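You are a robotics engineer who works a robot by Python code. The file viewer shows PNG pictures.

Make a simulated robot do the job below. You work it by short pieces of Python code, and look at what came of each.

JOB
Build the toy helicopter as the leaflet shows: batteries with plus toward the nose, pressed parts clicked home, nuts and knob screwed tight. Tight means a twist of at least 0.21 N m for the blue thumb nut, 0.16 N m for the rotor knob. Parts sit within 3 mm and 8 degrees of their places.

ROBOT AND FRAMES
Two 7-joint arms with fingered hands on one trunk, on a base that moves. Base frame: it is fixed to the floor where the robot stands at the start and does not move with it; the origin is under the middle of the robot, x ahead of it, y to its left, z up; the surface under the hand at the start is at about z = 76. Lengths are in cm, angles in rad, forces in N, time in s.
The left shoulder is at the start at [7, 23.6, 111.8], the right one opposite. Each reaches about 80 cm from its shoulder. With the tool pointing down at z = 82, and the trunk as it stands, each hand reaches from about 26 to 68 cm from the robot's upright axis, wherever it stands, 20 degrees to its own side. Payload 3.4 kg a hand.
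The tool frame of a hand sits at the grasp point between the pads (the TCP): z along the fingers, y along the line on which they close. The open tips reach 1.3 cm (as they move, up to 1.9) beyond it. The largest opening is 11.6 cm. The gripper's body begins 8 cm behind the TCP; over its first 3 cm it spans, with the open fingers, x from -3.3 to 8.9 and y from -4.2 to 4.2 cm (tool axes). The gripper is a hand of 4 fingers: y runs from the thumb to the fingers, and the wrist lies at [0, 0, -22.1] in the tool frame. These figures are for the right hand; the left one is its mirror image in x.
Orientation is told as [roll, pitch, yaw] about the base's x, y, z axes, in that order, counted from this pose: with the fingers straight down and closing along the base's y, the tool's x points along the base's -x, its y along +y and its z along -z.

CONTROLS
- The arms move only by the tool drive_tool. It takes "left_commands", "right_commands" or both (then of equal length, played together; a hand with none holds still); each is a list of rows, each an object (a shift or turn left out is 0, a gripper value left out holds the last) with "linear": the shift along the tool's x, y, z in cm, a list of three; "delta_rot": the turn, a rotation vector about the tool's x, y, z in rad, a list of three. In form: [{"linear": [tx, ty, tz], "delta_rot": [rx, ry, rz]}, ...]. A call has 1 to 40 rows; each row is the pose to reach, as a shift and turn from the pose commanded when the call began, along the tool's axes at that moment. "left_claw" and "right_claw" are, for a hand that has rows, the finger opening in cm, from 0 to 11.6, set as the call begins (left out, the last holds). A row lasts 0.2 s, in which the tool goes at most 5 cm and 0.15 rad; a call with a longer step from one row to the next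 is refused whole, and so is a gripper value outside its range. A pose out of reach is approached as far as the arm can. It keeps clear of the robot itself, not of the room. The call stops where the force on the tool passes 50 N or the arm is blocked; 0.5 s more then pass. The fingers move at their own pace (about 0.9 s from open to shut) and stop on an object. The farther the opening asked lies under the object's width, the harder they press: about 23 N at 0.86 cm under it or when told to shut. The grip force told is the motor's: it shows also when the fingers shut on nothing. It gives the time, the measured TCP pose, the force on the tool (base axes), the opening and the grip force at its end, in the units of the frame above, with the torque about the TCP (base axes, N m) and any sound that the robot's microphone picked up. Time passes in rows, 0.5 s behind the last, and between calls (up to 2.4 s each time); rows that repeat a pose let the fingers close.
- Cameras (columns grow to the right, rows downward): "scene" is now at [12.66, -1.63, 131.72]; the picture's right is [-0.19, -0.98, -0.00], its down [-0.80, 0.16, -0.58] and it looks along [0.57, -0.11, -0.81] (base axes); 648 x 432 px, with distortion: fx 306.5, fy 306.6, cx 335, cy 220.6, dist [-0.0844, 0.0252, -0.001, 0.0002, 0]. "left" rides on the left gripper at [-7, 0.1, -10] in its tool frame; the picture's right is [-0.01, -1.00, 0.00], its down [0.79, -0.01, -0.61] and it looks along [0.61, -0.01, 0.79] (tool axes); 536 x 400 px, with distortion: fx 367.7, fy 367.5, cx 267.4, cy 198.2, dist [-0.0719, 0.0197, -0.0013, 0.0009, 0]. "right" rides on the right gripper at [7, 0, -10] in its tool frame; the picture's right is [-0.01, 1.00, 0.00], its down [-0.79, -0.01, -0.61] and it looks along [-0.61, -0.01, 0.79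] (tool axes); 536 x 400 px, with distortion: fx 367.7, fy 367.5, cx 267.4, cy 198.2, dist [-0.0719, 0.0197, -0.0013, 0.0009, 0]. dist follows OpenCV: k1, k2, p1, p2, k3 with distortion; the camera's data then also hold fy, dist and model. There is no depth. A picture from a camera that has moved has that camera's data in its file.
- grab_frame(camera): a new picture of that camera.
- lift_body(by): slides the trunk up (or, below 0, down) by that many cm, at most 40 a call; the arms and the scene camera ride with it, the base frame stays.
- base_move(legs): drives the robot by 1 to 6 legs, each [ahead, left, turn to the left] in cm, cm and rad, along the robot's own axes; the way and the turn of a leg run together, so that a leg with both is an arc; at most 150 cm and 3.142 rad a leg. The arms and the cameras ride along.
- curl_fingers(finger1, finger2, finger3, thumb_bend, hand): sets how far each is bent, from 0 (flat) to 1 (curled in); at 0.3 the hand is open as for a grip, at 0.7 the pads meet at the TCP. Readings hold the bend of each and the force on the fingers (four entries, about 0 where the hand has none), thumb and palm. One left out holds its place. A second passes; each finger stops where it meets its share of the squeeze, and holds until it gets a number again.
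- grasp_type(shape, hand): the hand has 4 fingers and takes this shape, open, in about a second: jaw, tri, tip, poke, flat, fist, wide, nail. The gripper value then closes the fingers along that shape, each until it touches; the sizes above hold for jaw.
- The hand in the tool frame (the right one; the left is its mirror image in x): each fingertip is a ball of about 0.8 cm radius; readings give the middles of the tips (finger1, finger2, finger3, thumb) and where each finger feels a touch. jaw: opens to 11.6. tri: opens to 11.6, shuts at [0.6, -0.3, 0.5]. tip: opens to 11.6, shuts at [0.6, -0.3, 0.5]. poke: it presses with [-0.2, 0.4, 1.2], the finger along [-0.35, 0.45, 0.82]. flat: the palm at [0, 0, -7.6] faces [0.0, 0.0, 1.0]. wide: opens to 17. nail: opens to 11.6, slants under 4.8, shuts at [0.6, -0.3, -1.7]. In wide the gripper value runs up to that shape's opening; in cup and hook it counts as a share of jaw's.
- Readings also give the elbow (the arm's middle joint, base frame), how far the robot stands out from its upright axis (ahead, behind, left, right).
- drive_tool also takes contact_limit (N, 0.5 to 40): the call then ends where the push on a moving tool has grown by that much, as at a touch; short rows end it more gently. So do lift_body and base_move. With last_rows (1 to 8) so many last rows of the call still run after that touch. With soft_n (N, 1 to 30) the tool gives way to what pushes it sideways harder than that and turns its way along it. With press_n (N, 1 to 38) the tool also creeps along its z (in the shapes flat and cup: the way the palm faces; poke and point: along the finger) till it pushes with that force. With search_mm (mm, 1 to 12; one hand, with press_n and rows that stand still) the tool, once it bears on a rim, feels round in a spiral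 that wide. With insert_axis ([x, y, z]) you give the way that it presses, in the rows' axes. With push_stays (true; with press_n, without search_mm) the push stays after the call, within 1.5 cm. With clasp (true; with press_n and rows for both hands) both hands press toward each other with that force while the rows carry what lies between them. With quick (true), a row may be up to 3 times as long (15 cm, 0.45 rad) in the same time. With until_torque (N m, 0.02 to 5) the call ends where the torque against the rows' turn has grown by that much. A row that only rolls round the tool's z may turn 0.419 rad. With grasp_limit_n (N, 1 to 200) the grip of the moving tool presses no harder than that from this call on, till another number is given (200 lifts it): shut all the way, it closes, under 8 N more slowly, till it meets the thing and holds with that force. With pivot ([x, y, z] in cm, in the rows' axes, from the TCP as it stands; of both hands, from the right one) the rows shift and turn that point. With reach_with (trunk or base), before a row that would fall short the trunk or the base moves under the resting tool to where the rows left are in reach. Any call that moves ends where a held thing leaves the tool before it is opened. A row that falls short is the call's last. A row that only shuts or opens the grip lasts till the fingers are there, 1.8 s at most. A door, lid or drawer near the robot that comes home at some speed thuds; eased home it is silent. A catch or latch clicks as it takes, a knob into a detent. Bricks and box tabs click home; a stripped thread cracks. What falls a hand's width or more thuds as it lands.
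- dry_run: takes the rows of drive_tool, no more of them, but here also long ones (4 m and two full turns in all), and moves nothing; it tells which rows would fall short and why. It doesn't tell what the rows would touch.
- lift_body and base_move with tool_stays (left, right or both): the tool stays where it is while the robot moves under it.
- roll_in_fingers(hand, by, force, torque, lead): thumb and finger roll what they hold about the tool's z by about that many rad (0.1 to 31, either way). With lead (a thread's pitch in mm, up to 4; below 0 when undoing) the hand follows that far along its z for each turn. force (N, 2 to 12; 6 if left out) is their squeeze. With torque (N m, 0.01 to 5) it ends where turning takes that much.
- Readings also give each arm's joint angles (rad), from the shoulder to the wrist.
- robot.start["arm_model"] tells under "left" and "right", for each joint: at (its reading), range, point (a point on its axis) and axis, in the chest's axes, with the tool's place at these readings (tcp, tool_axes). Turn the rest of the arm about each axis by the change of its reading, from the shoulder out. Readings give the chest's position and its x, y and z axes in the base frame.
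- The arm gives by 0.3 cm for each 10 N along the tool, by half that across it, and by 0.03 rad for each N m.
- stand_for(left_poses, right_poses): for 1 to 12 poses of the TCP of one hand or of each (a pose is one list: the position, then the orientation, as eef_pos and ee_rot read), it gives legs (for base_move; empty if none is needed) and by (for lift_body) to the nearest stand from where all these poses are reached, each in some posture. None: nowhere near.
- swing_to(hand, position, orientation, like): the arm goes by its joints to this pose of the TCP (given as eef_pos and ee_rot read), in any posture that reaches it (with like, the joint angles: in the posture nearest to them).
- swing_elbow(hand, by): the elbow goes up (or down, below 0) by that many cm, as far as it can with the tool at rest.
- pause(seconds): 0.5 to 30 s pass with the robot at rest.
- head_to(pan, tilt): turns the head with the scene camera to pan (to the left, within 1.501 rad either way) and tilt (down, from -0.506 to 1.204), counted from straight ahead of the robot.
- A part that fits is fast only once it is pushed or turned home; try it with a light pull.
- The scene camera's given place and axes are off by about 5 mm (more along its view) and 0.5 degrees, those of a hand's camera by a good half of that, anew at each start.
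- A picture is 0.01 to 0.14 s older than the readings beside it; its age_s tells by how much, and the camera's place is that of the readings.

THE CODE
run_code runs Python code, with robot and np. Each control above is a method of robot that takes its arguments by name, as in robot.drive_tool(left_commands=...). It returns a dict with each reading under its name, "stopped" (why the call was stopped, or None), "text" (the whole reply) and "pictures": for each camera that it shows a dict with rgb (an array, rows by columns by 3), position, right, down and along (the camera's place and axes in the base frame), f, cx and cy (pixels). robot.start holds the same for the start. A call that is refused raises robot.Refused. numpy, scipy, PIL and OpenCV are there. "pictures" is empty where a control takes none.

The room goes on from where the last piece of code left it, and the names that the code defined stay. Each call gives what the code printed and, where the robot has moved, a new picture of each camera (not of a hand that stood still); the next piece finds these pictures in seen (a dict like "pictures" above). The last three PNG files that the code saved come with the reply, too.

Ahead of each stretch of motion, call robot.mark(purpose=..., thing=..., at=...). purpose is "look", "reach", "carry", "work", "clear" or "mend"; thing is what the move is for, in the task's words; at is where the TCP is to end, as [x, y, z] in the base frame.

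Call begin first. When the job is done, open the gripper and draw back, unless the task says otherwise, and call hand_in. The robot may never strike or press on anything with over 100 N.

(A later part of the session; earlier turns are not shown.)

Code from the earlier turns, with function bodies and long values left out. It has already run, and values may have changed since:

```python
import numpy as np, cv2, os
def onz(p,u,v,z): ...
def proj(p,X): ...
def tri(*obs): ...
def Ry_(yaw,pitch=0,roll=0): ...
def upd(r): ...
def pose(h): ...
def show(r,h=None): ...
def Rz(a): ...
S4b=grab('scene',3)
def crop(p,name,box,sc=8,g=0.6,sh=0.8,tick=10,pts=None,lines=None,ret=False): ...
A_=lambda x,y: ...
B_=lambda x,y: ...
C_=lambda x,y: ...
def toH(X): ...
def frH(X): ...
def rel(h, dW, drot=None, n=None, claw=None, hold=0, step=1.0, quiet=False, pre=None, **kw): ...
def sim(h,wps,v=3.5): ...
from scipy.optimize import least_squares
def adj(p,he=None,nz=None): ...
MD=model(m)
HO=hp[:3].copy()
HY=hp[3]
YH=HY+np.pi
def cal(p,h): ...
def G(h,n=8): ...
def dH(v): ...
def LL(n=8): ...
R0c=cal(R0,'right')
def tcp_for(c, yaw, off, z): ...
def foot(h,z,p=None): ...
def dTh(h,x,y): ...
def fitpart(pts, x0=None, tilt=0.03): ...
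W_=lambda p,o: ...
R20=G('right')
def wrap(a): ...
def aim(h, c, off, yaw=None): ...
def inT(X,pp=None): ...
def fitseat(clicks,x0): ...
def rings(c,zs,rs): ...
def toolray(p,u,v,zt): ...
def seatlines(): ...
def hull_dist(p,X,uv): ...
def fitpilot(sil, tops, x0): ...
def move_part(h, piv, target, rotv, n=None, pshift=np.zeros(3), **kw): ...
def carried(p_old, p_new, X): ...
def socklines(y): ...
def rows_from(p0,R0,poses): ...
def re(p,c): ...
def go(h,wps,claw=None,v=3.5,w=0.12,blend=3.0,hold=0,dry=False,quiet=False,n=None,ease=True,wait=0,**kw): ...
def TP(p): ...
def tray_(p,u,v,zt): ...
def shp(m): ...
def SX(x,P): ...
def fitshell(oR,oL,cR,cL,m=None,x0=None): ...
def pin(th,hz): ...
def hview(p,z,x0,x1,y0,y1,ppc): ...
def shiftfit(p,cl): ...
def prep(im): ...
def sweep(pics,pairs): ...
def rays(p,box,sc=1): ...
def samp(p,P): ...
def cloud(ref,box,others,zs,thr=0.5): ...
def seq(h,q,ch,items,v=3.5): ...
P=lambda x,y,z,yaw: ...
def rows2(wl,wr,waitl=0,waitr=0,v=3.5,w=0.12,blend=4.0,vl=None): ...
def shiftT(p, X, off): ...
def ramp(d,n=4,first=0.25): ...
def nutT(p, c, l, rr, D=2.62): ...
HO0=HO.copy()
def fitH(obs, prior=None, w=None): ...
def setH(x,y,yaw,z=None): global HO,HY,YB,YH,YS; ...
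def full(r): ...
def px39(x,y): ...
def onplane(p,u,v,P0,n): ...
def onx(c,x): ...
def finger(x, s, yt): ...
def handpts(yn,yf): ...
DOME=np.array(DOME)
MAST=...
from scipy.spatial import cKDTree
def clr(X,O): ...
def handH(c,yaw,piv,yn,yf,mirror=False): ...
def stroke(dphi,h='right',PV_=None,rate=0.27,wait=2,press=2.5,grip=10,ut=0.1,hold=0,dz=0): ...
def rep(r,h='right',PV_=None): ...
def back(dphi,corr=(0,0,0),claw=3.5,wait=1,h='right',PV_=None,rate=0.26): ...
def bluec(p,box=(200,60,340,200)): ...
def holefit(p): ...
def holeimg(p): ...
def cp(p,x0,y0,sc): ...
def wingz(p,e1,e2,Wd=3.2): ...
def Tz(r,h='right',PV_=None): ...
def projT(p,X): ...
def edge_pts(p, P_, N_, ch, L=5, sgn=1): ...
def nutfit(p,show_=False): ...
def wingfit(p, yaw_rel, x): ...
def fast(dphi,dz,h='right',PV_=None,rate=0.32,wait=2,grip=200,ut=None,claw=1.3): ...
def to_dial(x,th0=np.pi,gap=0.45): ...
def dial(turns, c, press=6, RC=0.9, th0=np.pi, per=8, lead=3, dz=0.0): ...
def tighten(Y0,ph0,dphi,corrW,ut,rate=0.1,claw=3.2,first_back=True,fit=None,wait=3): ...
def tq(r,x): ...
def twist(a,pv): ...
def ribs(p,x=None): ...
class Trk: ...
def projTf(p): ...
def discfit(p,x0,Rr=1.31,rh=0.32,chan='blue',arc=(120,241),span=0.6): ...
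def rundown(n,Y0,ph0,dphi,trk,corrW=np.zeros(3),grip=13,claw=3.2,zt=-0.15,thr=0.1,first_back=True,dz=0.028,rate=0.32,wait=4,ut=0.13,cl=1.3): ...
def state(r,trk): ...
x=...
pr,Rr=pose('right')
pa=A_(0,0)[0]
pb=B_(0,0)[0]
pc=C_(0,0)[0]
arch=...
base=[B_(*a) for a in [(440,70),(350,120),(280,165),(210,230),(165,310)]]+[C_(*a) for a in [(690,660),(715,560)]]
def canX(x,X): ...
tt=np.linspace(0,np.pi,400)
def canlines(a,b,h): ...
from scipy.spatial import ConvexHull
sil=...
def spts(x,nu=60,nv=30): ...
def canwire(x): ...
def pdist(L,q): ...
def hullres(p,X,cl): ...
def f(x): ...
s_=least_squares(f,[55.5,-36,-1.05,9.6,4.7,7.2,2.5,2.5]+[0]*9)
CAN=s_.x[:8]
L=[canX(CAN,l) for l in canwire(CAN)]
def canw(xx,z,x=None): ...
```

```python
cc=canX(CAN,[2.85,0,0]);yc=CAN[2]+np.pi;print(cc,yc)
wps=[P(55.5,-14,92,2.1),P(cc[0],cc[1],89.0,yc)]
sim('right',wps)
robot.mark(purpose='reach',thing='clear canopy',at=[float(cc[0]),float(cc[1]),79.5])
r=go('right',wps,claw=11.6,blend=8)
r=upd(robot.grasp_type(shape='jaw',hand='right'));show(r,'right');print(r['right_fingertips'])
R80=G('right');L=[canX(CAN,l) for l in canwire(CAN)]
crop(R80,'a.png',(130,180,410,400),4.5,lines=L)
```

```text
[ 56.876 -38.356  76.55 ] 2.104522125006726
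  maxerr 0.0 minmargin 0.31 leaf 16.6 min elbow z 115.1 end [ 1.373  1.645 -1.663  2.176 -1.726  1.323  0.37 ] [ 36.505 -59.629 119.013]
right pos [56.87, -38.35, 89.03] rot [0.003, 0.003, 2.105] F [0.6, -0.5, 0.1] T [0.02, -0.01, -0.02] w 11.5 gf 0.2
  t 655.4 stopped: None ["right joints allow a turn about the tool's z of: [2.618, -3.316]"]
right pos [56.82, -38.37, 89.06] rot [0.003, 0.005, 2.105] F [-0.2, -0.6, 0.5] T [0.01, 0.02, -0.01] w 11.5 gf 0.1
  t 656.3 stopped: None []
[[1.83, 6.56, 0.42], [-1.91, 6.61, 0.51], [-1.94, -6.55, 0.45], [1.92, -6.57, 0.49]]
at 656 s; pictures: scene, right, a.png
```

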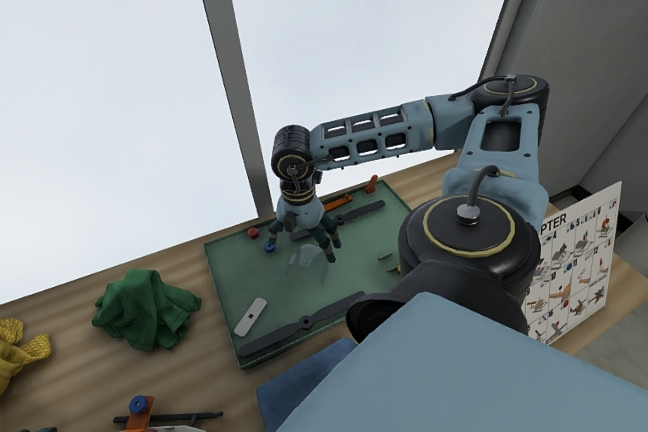

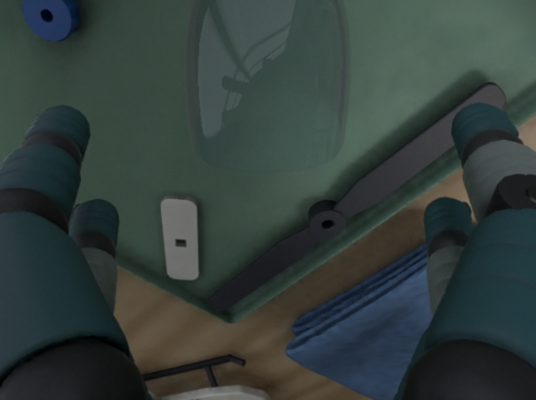

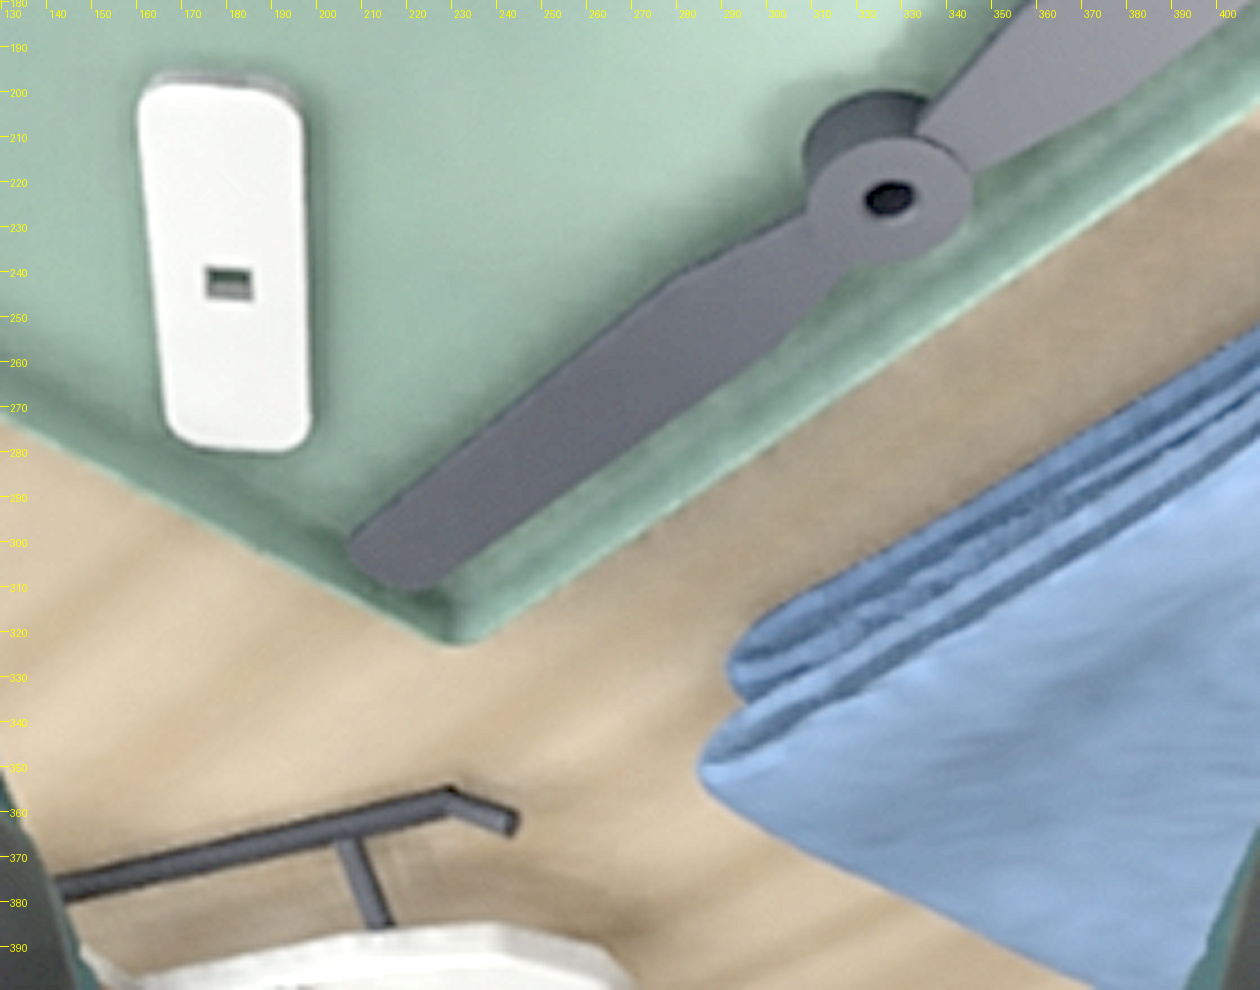

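```python
S80=G('scene')
crop(R80,'a.png',(160,0,380,190),5,lines=L);A_=cp(R80,160,0,5)
crop(R80,'b.png',(160,0,380,190),5,g=1.0)
```

```text
at 656 s; pictures: a.png, b.png
```

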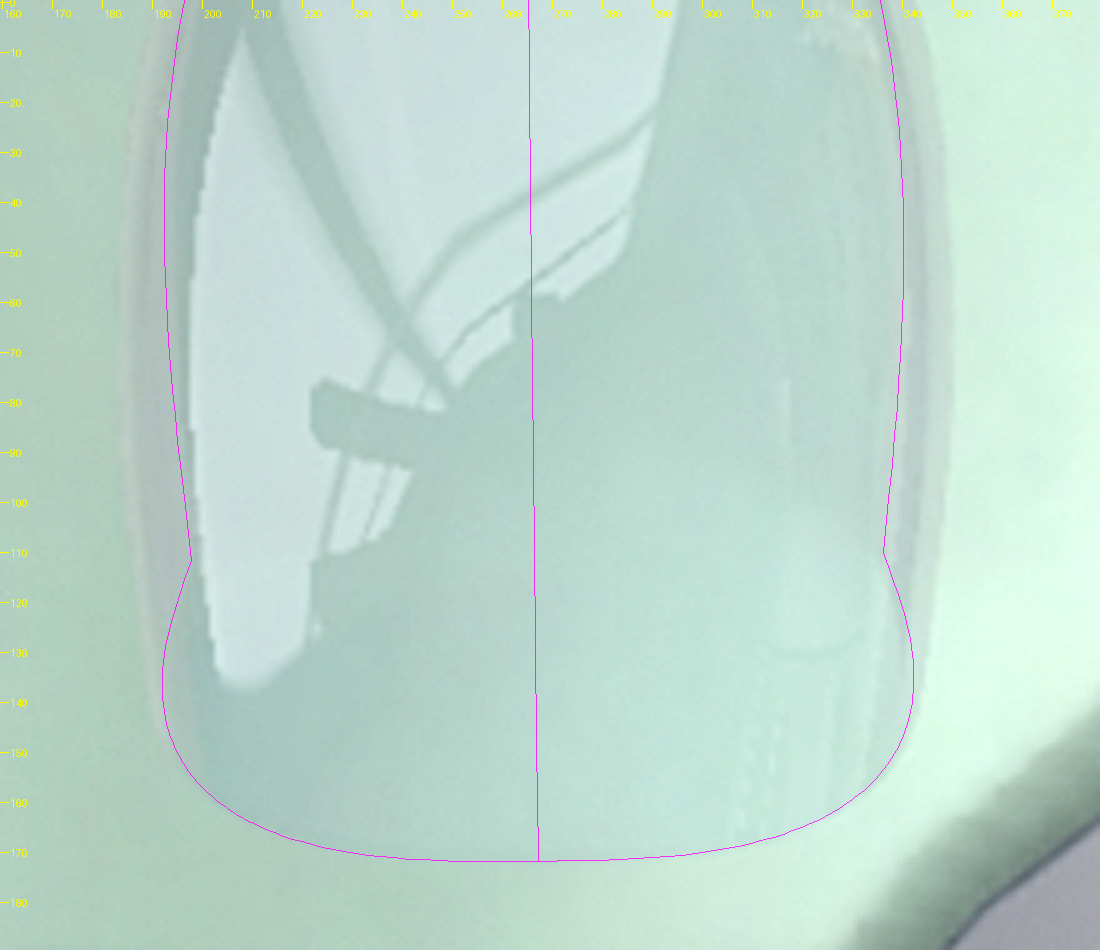

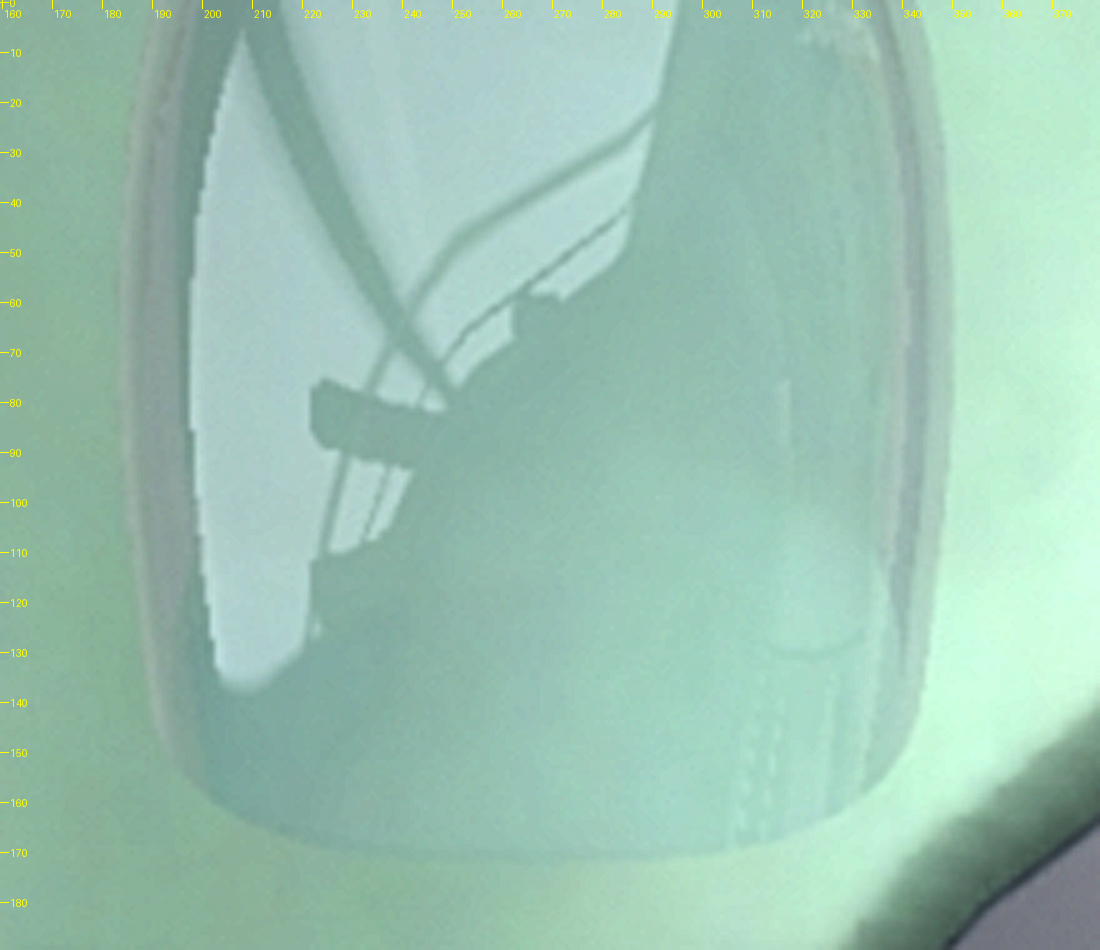

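```python
print(finger(1.9,1,5.15).round(2)[::3])
CS=spts(CAN,120,60).reshape(-1,3)
for zt in (2.0,2.4,2.8):
    X=handpts(4.25+0.7,4.48+0.7).copy();X[:,:3]=X[:,:3]*[1,-1,-1]+[2.85,0,zt+0.45]
    d=cKDTree(CS).query(X[:,:3])[0]-X[:,3];up=X[:,2]>zt+1.2
    XH=X.copy();XH[:,0]+=3.6
    print(zt,'tips',d[~up].min().round(2),'links',d[up].min().round(2),'dome',clr(XH,DOME).round(2),'mast',clr(XH,MAST).round(2))
    X=handpts(6.6,6.6).copy();X[:,:3]=X[:,:3]*[1,-1,-1]+[2.85+3.6,0,zt+0.45];print('  open: to wing nut',clr(X,np.array([[1.3*np.cos(t),8.4+1.3*np.sin(t),2.1] for t in np.linspace(0,6.3,30)])).round(2))
print(HO,HY,YH)
```

```text
[[ 1.9   5.15  0.42  0.7 ]
 [ 1.9   5.72 -0.58  0.75]
 [ 1.9   6.1  -1.25  0.78]
 [ 1.9   6.03 -2.6   0.88]
 [ 1.9   5.98 -3.5   0.95]
 [ 1.9   3.77 -6.08  1.04]]
2.0 tips -0.02 links 0.78 dome 0.49 mast 1.15
  open: to wing nut 2.79
2.4 tips 0.01 links 0.85 dome 0.51 mast 1.15
  open: to wing nut 2.88
2.8 tips 0.04 links 0.92 dome 0.52 mast 1.17
  open: to wing nut 2.97
[44.838  6.742 79.383] -2.200282663513 0.941309990076793
at 656 s; pictures: none, as the robot has not moved
```

```python
tp,tR=TP(R80);p_,R_=pose('right');print(tp-p_)
r=go('right',[P(cc[0],cc[1],79.4,yc)],v=2.5,claw=10.8)
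r=rel('right',[0,0,0],n=3,claw=0,grasp_limit_n=12)
print(r.get('right_touch'))
R81=G('right');crop(R81,'a.png',(0,0,536,400),2,lines=L)
```

```text
[-0.114 -0.041  0.05 ]
right pos [56.81, -38.25, 79.46] rot [-0.003, -0.002, 2.105] F [0.2, 0.7, 0.0] T [-0.02, 0.01, 0.04] w 10.77 gf 0.0
  t 658.3 stopped: None ["right joints allow a turn about the tool's z of: [2.443, -3.316]"]
right pos [56.87, -38.28, 79.38] rot [-0.003, -0.002, 2.105] F [-1.0, 0.2, 0.1] T [-0.02, 0.05, 0.02] w 8.32 gf 11.8
  t 660.3 stopped: None ["right joints allow a turn about the tool's z of: [2.443, -3.316]"]
  tips [[1.87, 4.89, 0.47], [-1.94, 5.04, 0.48], [-1.91, -5.13, 0.5], [1.88, -4.84, 0.48]] ff [10.0, 10.6, 10.4, 0.0, 10.4, 0.1]
[[1.84, 4.3, 0.44], [-1.97, 4.5, 0.48], [-1.92, -4.58, 0.52], [1.79, -4.22, 0.5]]
at 660 s; pictures: scene, right, a.png
```

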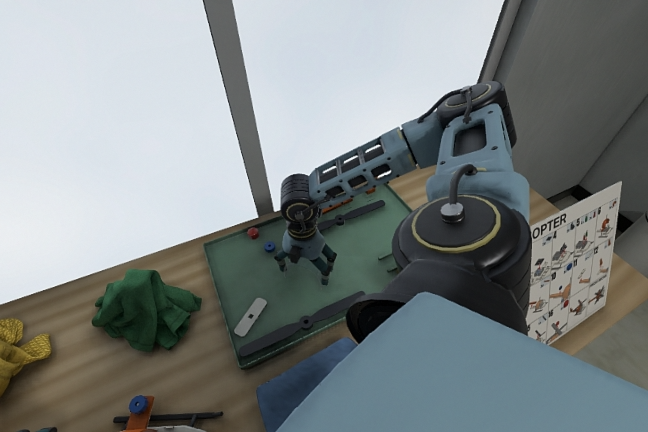

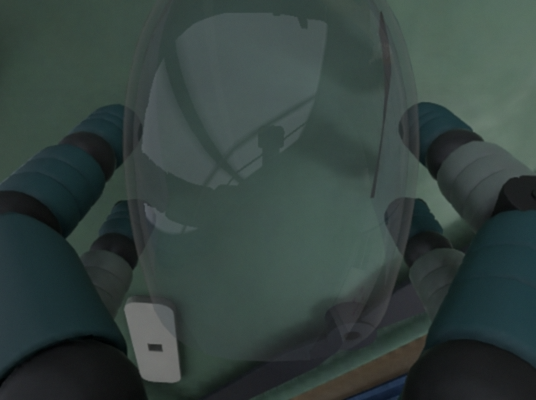

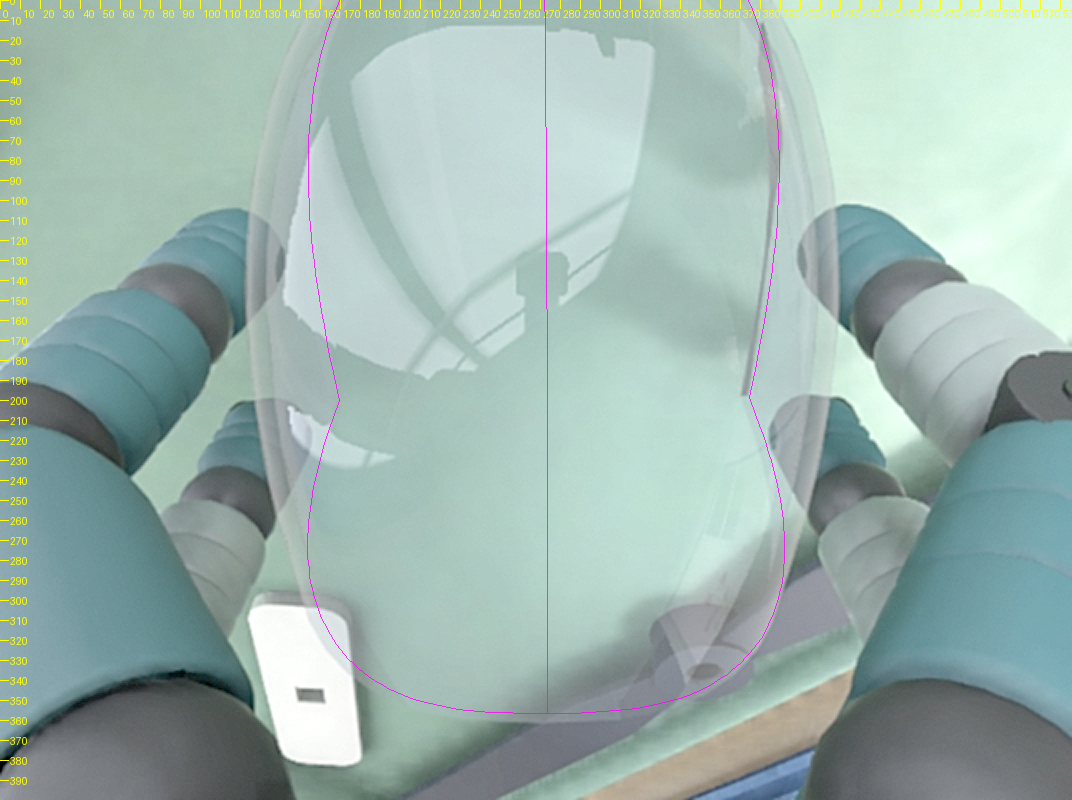

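```python
crop(R81,'a.png',(110,0,430,200),4,g=1.0,sh=1.2);A_=cp(R81,110,0,4)
crop(R81,'b.png',(110,180,430,380),4,g=1.0,sh=1.2);B_=cp(R81,110,180,4)
```

```text
at 660 s; pictures: a.png, b.png
```

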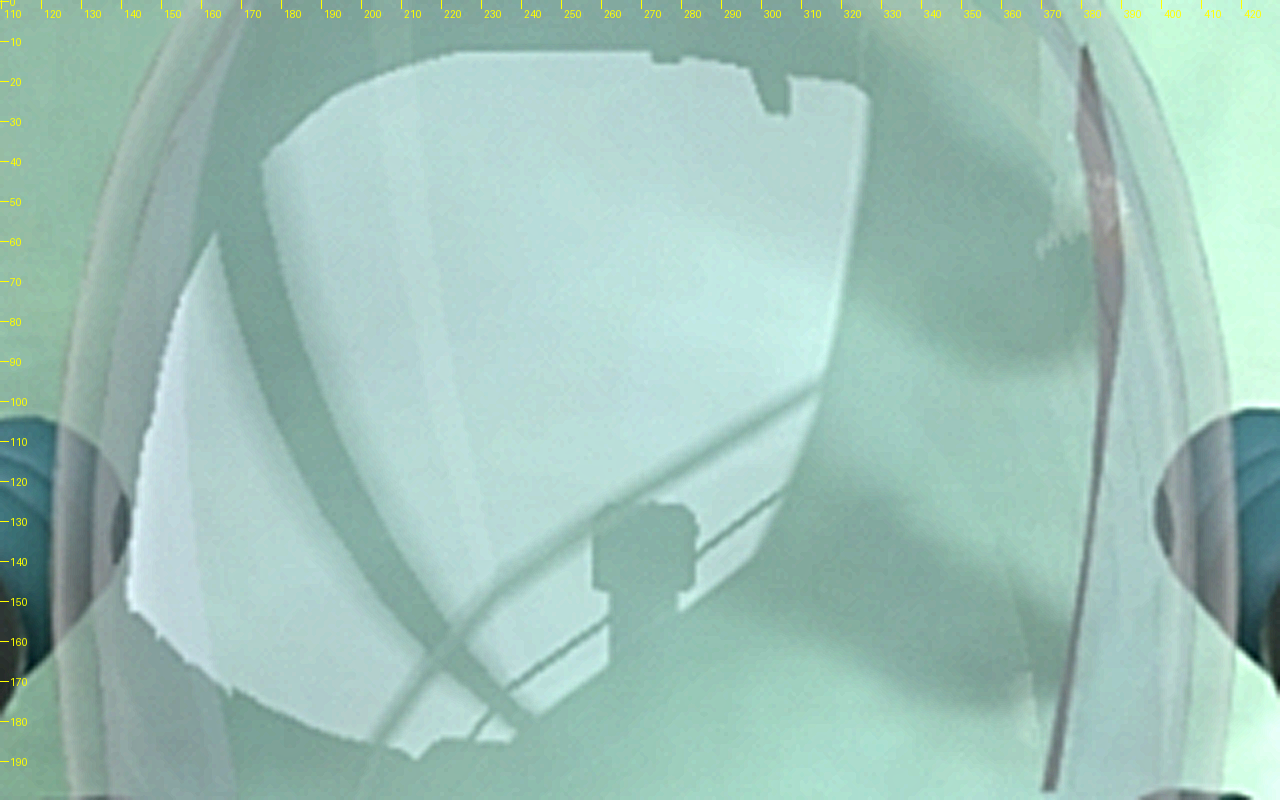

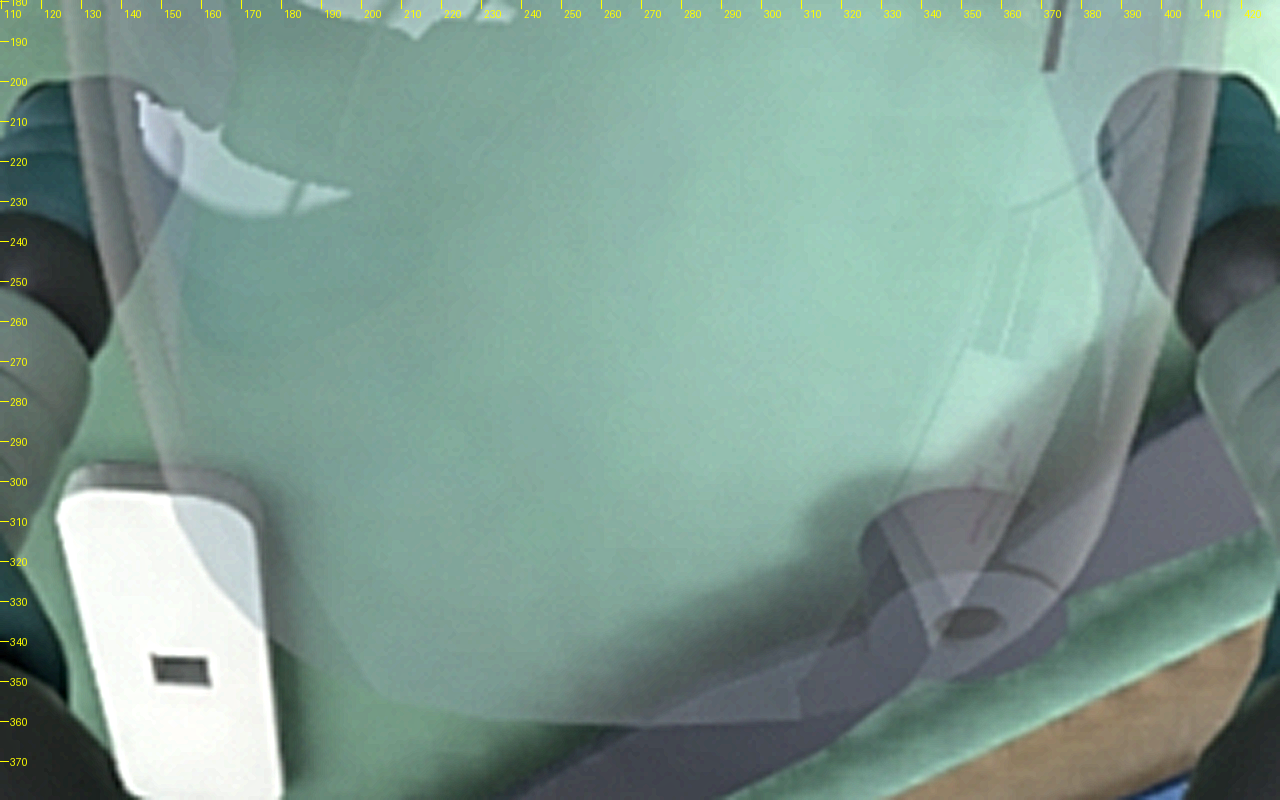

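```python
s81=[A_(*a) for a in [(183,0),(135,90),(100,190),(75,300),(57,430),(52,560),(55,680),(1098,0),(1150,80),(1195,190),(1218,300),(1235,430),(1239,560),(1233,680)]]+[B_(*a) for a in [(72,120),(110,310),(160,480),(210,580),(265,635),(500,720),(650,726),(800,719),(935,675),(1060,600),(1110,515),(1170,330),(1215,110)]]
c80=cp(R80,160,0,5);s80=[c80(*a) for a in [(148,0),(125,200),(120,400),(135,600),(160,760),(250,826),(400,852),(550,858),(700,850),(830,815),(905,750),(935,600),(953,400),(945,200),(915,0)]]
def f(z):
    x=z[:8];x2=x.copy();x2[:3]+=z[8:11];S=spts(x).reshape(-1,3)
    res=hullres(R81,canX(x,S),s81)+list(np.array(hullres(R80,canX(x2,S),s80))*1.5)
    res+=list(proj(R81,canX(x,(0,-x[4],0)))-A_(1058,790)[1:])+list((proj(R81,canX(x,(0,x[4]-0.12,0)))-A_(236,780)[1:])*[0.7,0.3])
    return np.r_[res,z[8:11]/[0.07,0.07,0.02],(x[3:8]-CAN[3:8])/[0.2,0.1,0.15,0.3,0.3]]
s_=least_squares(f,np.r_[CAN,0,0,0]);print(s_.x,s_.fun.round(1));CAN2=s_.x[:8]
tp,tR=TP(R81);cT=tR.T@(canX(CAN2,[0,0,0])-tp);dT=tR.T@Rz(CAN2[2])@[1,0,0];uT=tR.T@[0,0,1];print(cT,dT,uT)
CANT=[(canX(CAN2,l)-tp)@tR for l in canwire(CAN2)]
```

```text
[ 55.546 -35.916  -1.046   9.465   4.651   7.529   2.815   2.902  -0.021  -0.069  -0.001] [ 0.3  0.5  0.2 -0.4 -0.5 -0.8 -0.6 -1.7  0.4  1.3  0.3  0.1 -0.3 -0.6 -0.2  0.4  0.4 -0.1 -0.4  0.8  1.1  0.9 -2.4  0.  -0.1  0.2 -0.6  1.5 -1.5 -0.6  0.1
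  2.8  1.  -1.1 -0.3 -0.6 -0.2  0.8  1.   1.2 -0.5  0.4  0.6  0.8 -1.1  0.9 -0.3 -1.  -0.1  0.5  1.   1.  -0.2 -0. ]
[-2.669 -0.079  2.831] [ 1.     0.009 -0.004] [-0.004 -0.004 -1.   ]
at 660 s; pictures: none, as the robot has not moved
```

```python
def canTCP(xh,yh,zh,dyaw=0):
    R=Ry_(YH+dyaw+0.009);return (frH([xh,yh,zh])-R@cT,R)
p_,R_=pose('right')
w1=canTCP(9.5,4,6.8);w2=canTCP(5.2,0,4.0)
wps=[(p_+[0,0,3.0],R_),(p_+[-0.5,2,8],R_),((p_+w1[0])/2*[1,1,0]+[3,1,89.2],Ry_(1.45)),w1,w2]
sim('right',wps);print(w2[0])
robot.mark(purpose='carry',thing='clear canopy',at=[float(v) for v in canTCP(3.65,0,0)[0]])
r=go('right',wps,v=3.0,blend=4);print(r['right_fingertips'],r.get('right_touch'))
R82=G('right');tp,tR=TP(R82)
crop(R82,'a.png',(0,0,536,400),2.4,lines=[tp+l@tR.T for l in CANT],pts=frH([MD[k] for k in ('tabL','tabR','tabN','sL_frontout','sR_frontout','studL_top','studR_top')]))
```

```text
maxerr 0.0 minmargin 0.24 leaf 15.9 min elbow z 109.5 end [ 1.215  0.206 -1.613  1.875 -1.938  1.567  2.652] [ 51.266 -27.962 109.521]
[40.16   0.413 86.215]
right pos [40.4, 0.52, 86.41] rot [0.0, -0.004, 0.948] F [0.3, 0.0, -0.4] T [0.0, 0.0, 0.0] w 8.31 gf 11.6
  t 665.3 stopped: None ["right joints allow a turn about the tool's z of: [0.349, -5.585]"]
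[[1.87, 4.89, 0.47], [-1.94, 5.04, 0.48], [-1.91, -5.13, 0.5], [1.92, -4.77, 0.57]] [[1.72, 4.31, 0.52], [-1.9, 4.51, 0.51], [-1.85, -4.57, 0.46], [1.87, -4.33, 0.52]]
at 665 s; pictures: scene, right, a.png
```

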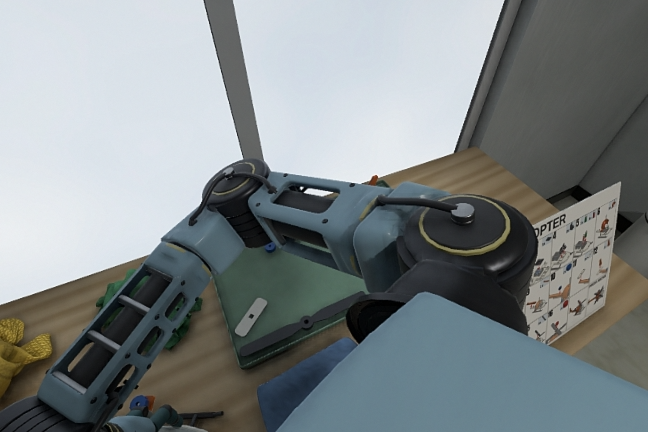

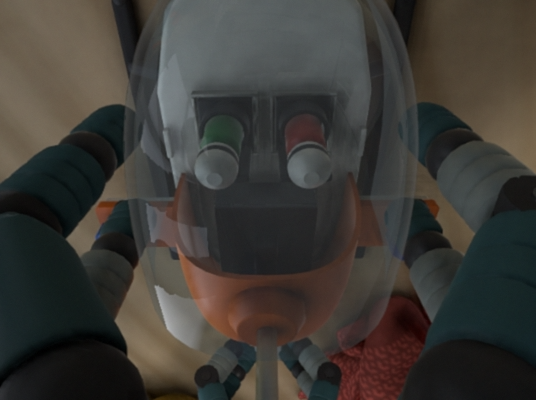

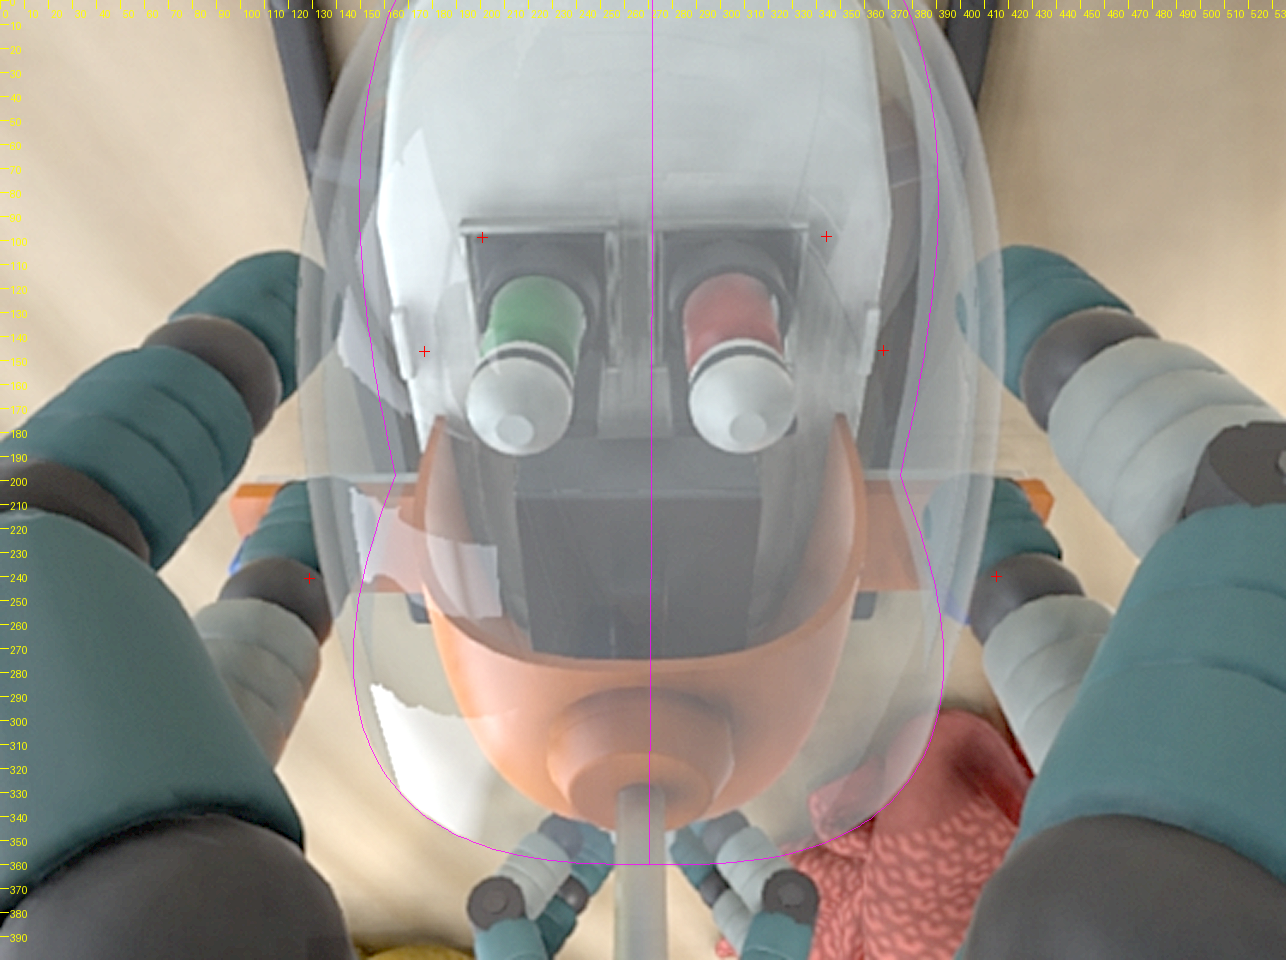

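```python
crop(R82,'a.png',(150,80,270,200),9,g=0.9,sh=1.0);A_=cp(R82,150,80,9)
crop(R82,'b.png',(260,80,380,200),9,g=0.9,sh=1.0);B_=cp(R82,260,80,9)
crop(R82,'c.png',(160,230,370,400),5.5,g=0.9,sh=1.0);C_=cp(R82,160,230,5.5)
```

```text
at 665 s; pictures: a.png, b.png, c.png
```

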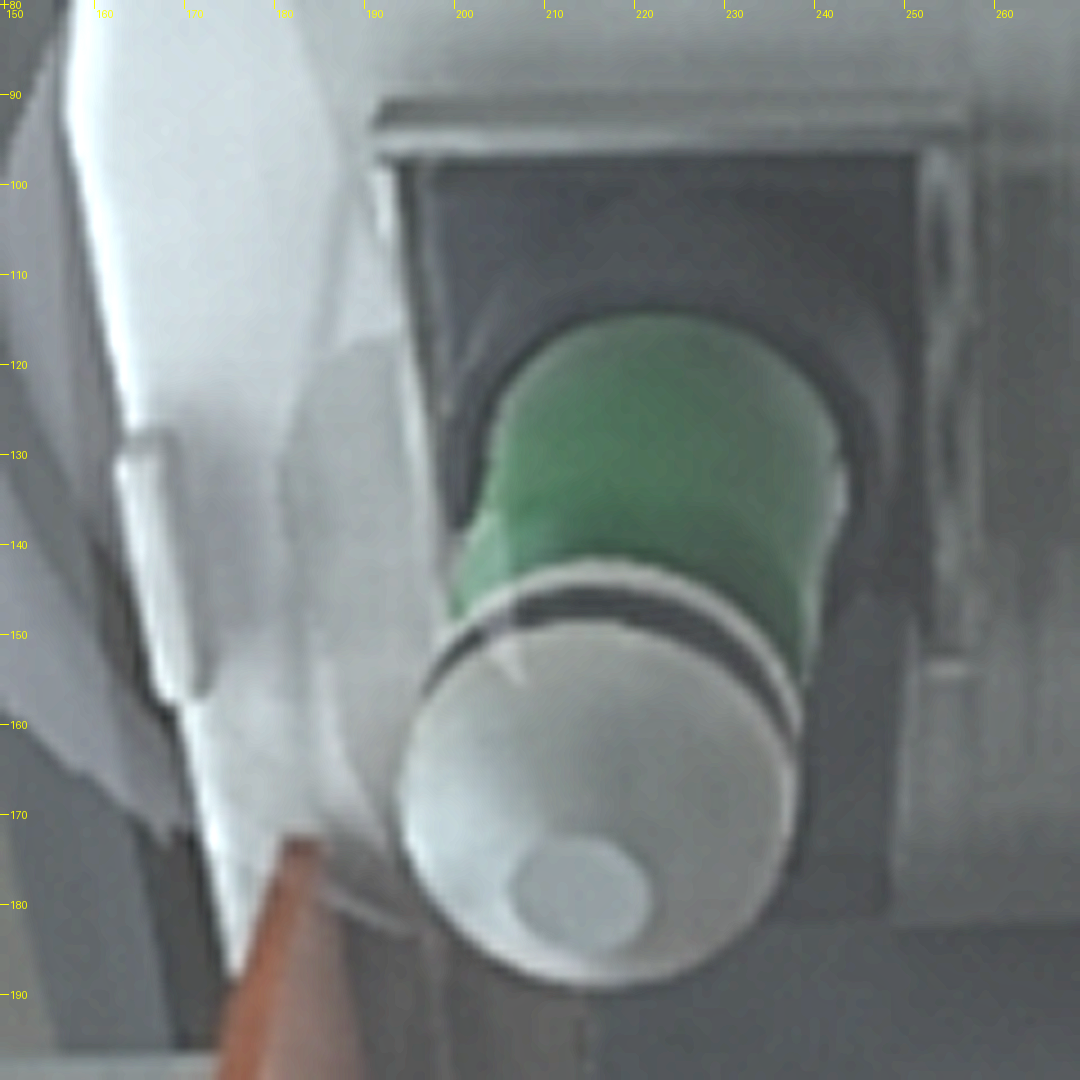

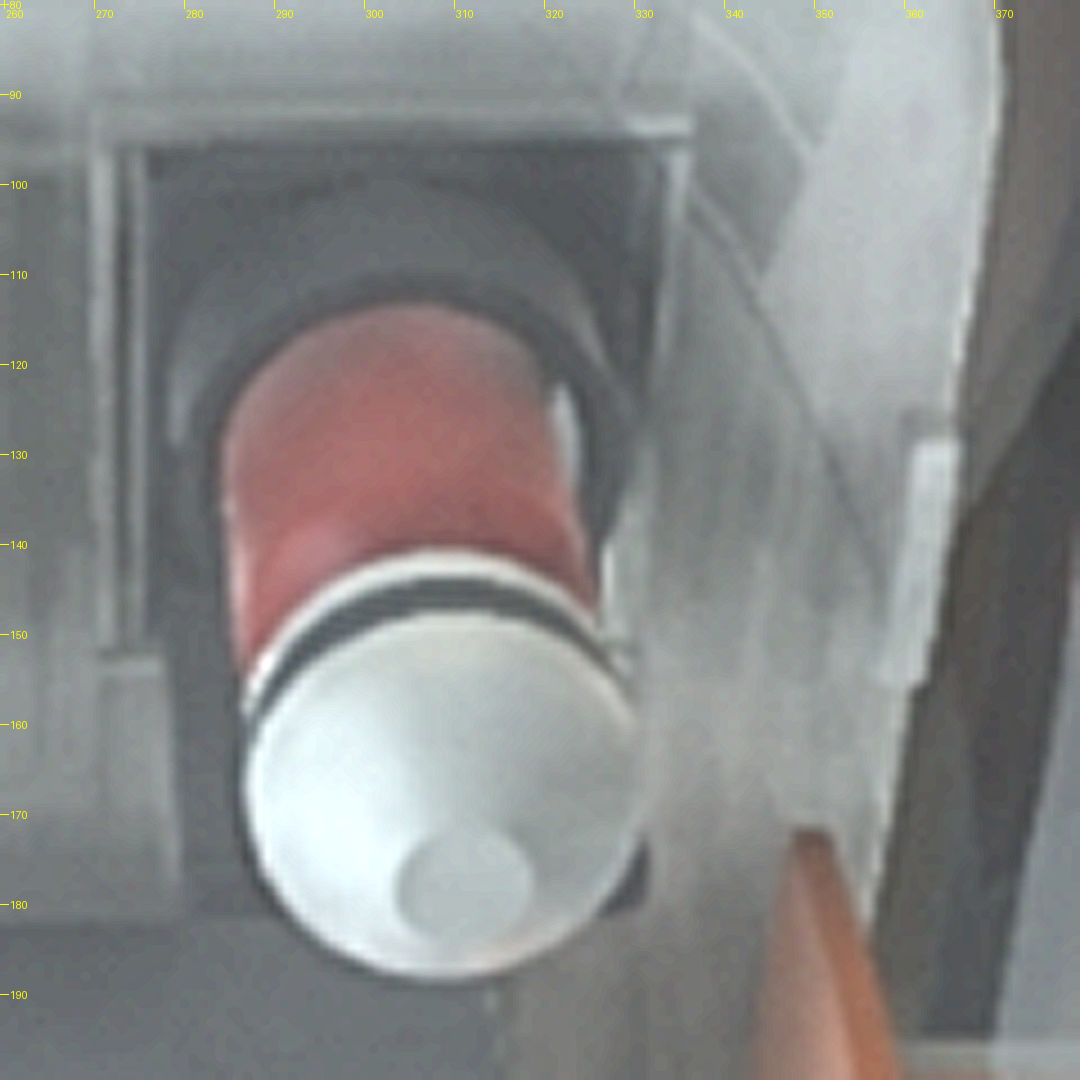

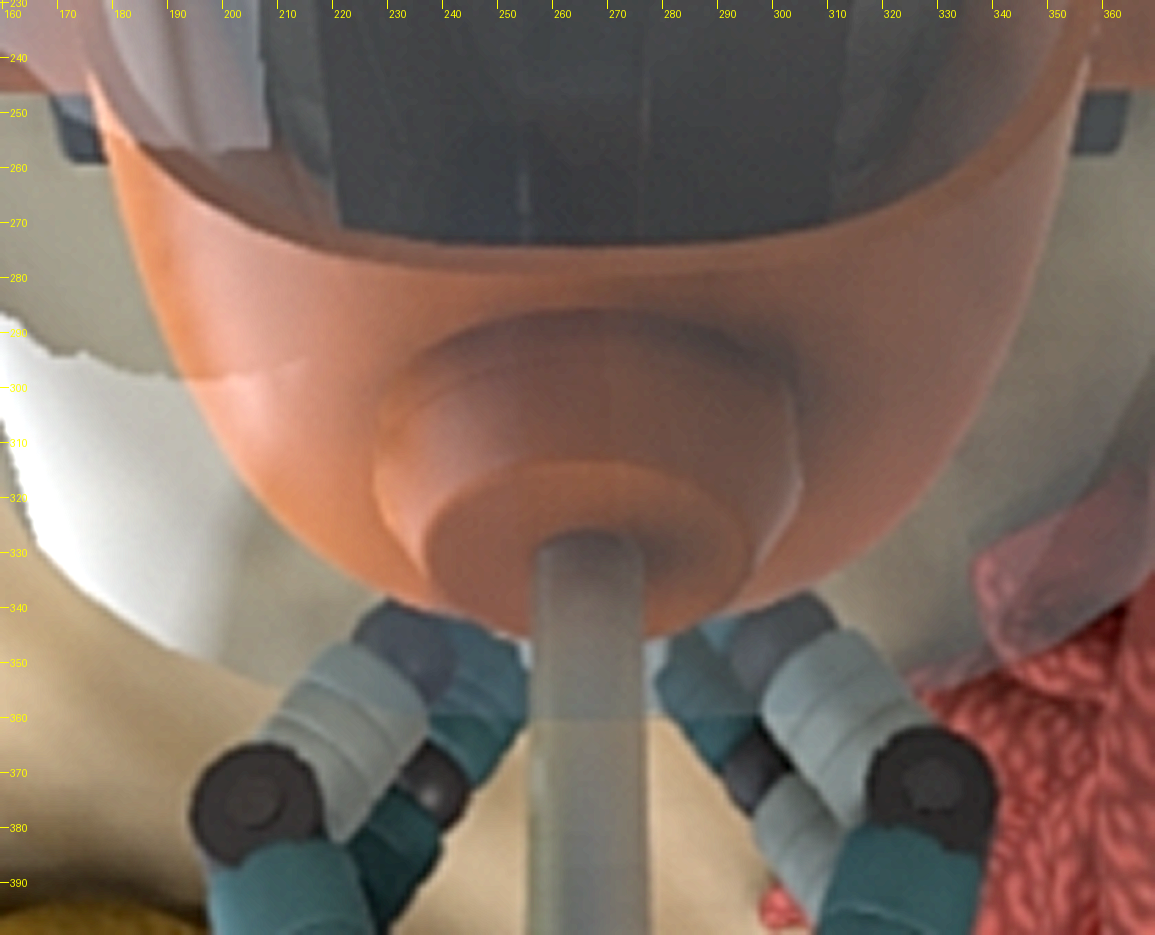

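```python
obs=[('tabL',A_(158,580)),('tabR',B_(919,562)),('sL_frontout',A_(372,128)),('sR_frontout',B_(692,116)),((3.5,4.68,0),A_(283,838)),((3.5,-4.68,0),B_(828,828)),(('y',0,9.5),C_(588,800))]
x=fitH(obs)
toHx=lambda X:(np.array(X)-np.r_[x[:2],HO0[2]+x[3]])@Rz(x[2])
for c,z in ((A_(115,455),.46),(A_(160,452),.46),(A_(160,705),.46),(B_(912,438),.46),(B_(960,438),.46),(B_(880,686),.46),(A_(283,838),0),(A_(322,838),0),(B_(828,828),0),(B_(793,828),0)):
    print(toHx(onz(*c,HO0[2]+x[3]+z)).round(2))
tp,tR=TP(R82);print('canopy rear',toHx(tp+tR@cT),'dir',Rz(-x[2])@tR@dT,'up',Rz(-x[2])@tR@uT)
for z in (7.2,7.5):print(toHx(onz(*C_(590,275),HO0[2]+x[3]+z)))
```

```text
Traceback (most recent call last):
  File "code201", line 2, in <module>
    x=fitH(obs)
  File "code136", line 11, in fitH
    s_=least_squares(f,np.r_[HO[:2],HY,0] if prior is None else prior);print('H',s_.x,s_.fun.round(1));return s_.x
  File "code136", line 8, in f
    X=Rz(-x[2])@(onz(p,u,v,HO0[2]+x[3]+k[2])-np.r_[x[:2],0]);res.append([(X['xy'.index(k[0])]-k[1])*25])
                                                                            ~~~~~~~~~~^^^^^^
TypeError: index() argument 1 must be str, not float
at 665 s; pictures: none, as the robot has not moved
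```

```python
obs=[('tabL',A_(158,580)),('tabR',B_(919,562)),('sL_frontout',A_(372,128)),('sR_frontout',B_(692,116)),([3.5,4.68,0],A_(283,838)),([3.5,-4.68,0],B_(828,828)),(('y',0,9.5),C_(588,800))]
x=fitH(obs)
toHx=lambda X:(np.array(X)-np.r_[x[:2],HO0[2]+x[3]])@Rz(x[2])
for c,z in ((A_(115,455),.46),(A_(160,452),.46),(A_(160,705),.46),(B_(912,438),.46),(B_(960,438),.46),(B_(880,686),.46),(A_(283,838),0),(A_(322,838),0),(B_(828,828),0),(B_(793,828),0)):
    print(toHx(onz(*c,HO0[2]+x[3]+z)).round(2))
tp,tR=TP(R82);print('canopy rear',toHx(tp+tR@cT),'dir',Rz(-x[2])@tR@dT,'up',Rz(-x[2])@tR@uT)
for z in (7.2,7.5):print(toHx(onz(*C_(590,275),HO0[2]+x[3]+z)))
```

```text
H [44.932  6.316 -2.191  0.122] [ 0.9 -0.6  0.1 -0.8  0.2  0.8  0.5  0.3 -0.3  0.3 -1.3 -0.5 -0.2  1.2]
[6.36 5.08 0.46]
[6.38 4.83 0.46]
[4.75 5.11 0.46]
[ 6.33 -4.78  0.46]
[ 6.33 -5.04  0.46]
[ 4.75 -4.81  0.46]
[3.52 4.66 0.  ]
[3.51 4.42 0.  ]
[ 3.47 -4.76  0.  ]
[ 3.47 -4.54  0.  ]
canopy rear [ 4.824 -0.211  4.089] dir [ 1.    -0.011 -0.   ] up [0.001 0.004 1.   ]
[ 3.046 -0.07   7.2  ]
[ 3.403 -0.074  7.5  ]
at 665 s; pictures: none, as the robot has not moved
```

```python
setH(x[0],x[1],x[2],HO0[2]+x[3])
piv=tp+tR@cT;p_,R_=pose('right')
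r=move_part('right',piv,frH([3.8,0,1.0]),[0,0,0.011],n=4,pshift=tp-p_,contact_limit=4)
R83=G('right');tp,tR=TP(R83);print(toH(tp+tR@cT),Rz(-HY)@tR@dT,Rz(-HY)@tR@uT)
crop(R83,'a.png',(100,0,440,400),2.8,g=0.8,lines=[tp+l@tR.T for l in CANT],pts=frH([MD[k] for k in ('tabL','tabR','tabN','sL_frontout','sR_frontout')]))
```

```text
right pos [41.02, 1.18, 83.25] rot [-0.003, 0.001, 0.957] F [-0.3, 0.0, -0.8] T [0.0, 0.0, -0.02] w 8.29 gf 11.5
  t 667.0 stopped: None ["right joints allow a turn about the tool's z of: [0.873, -5.585]"]
[ 3.727 -0.063  0.823] [ 1.    -0.002  0.004] [-0.004  0.001  1.   ]
at 667 s; pictures: scene, right, a.png
```

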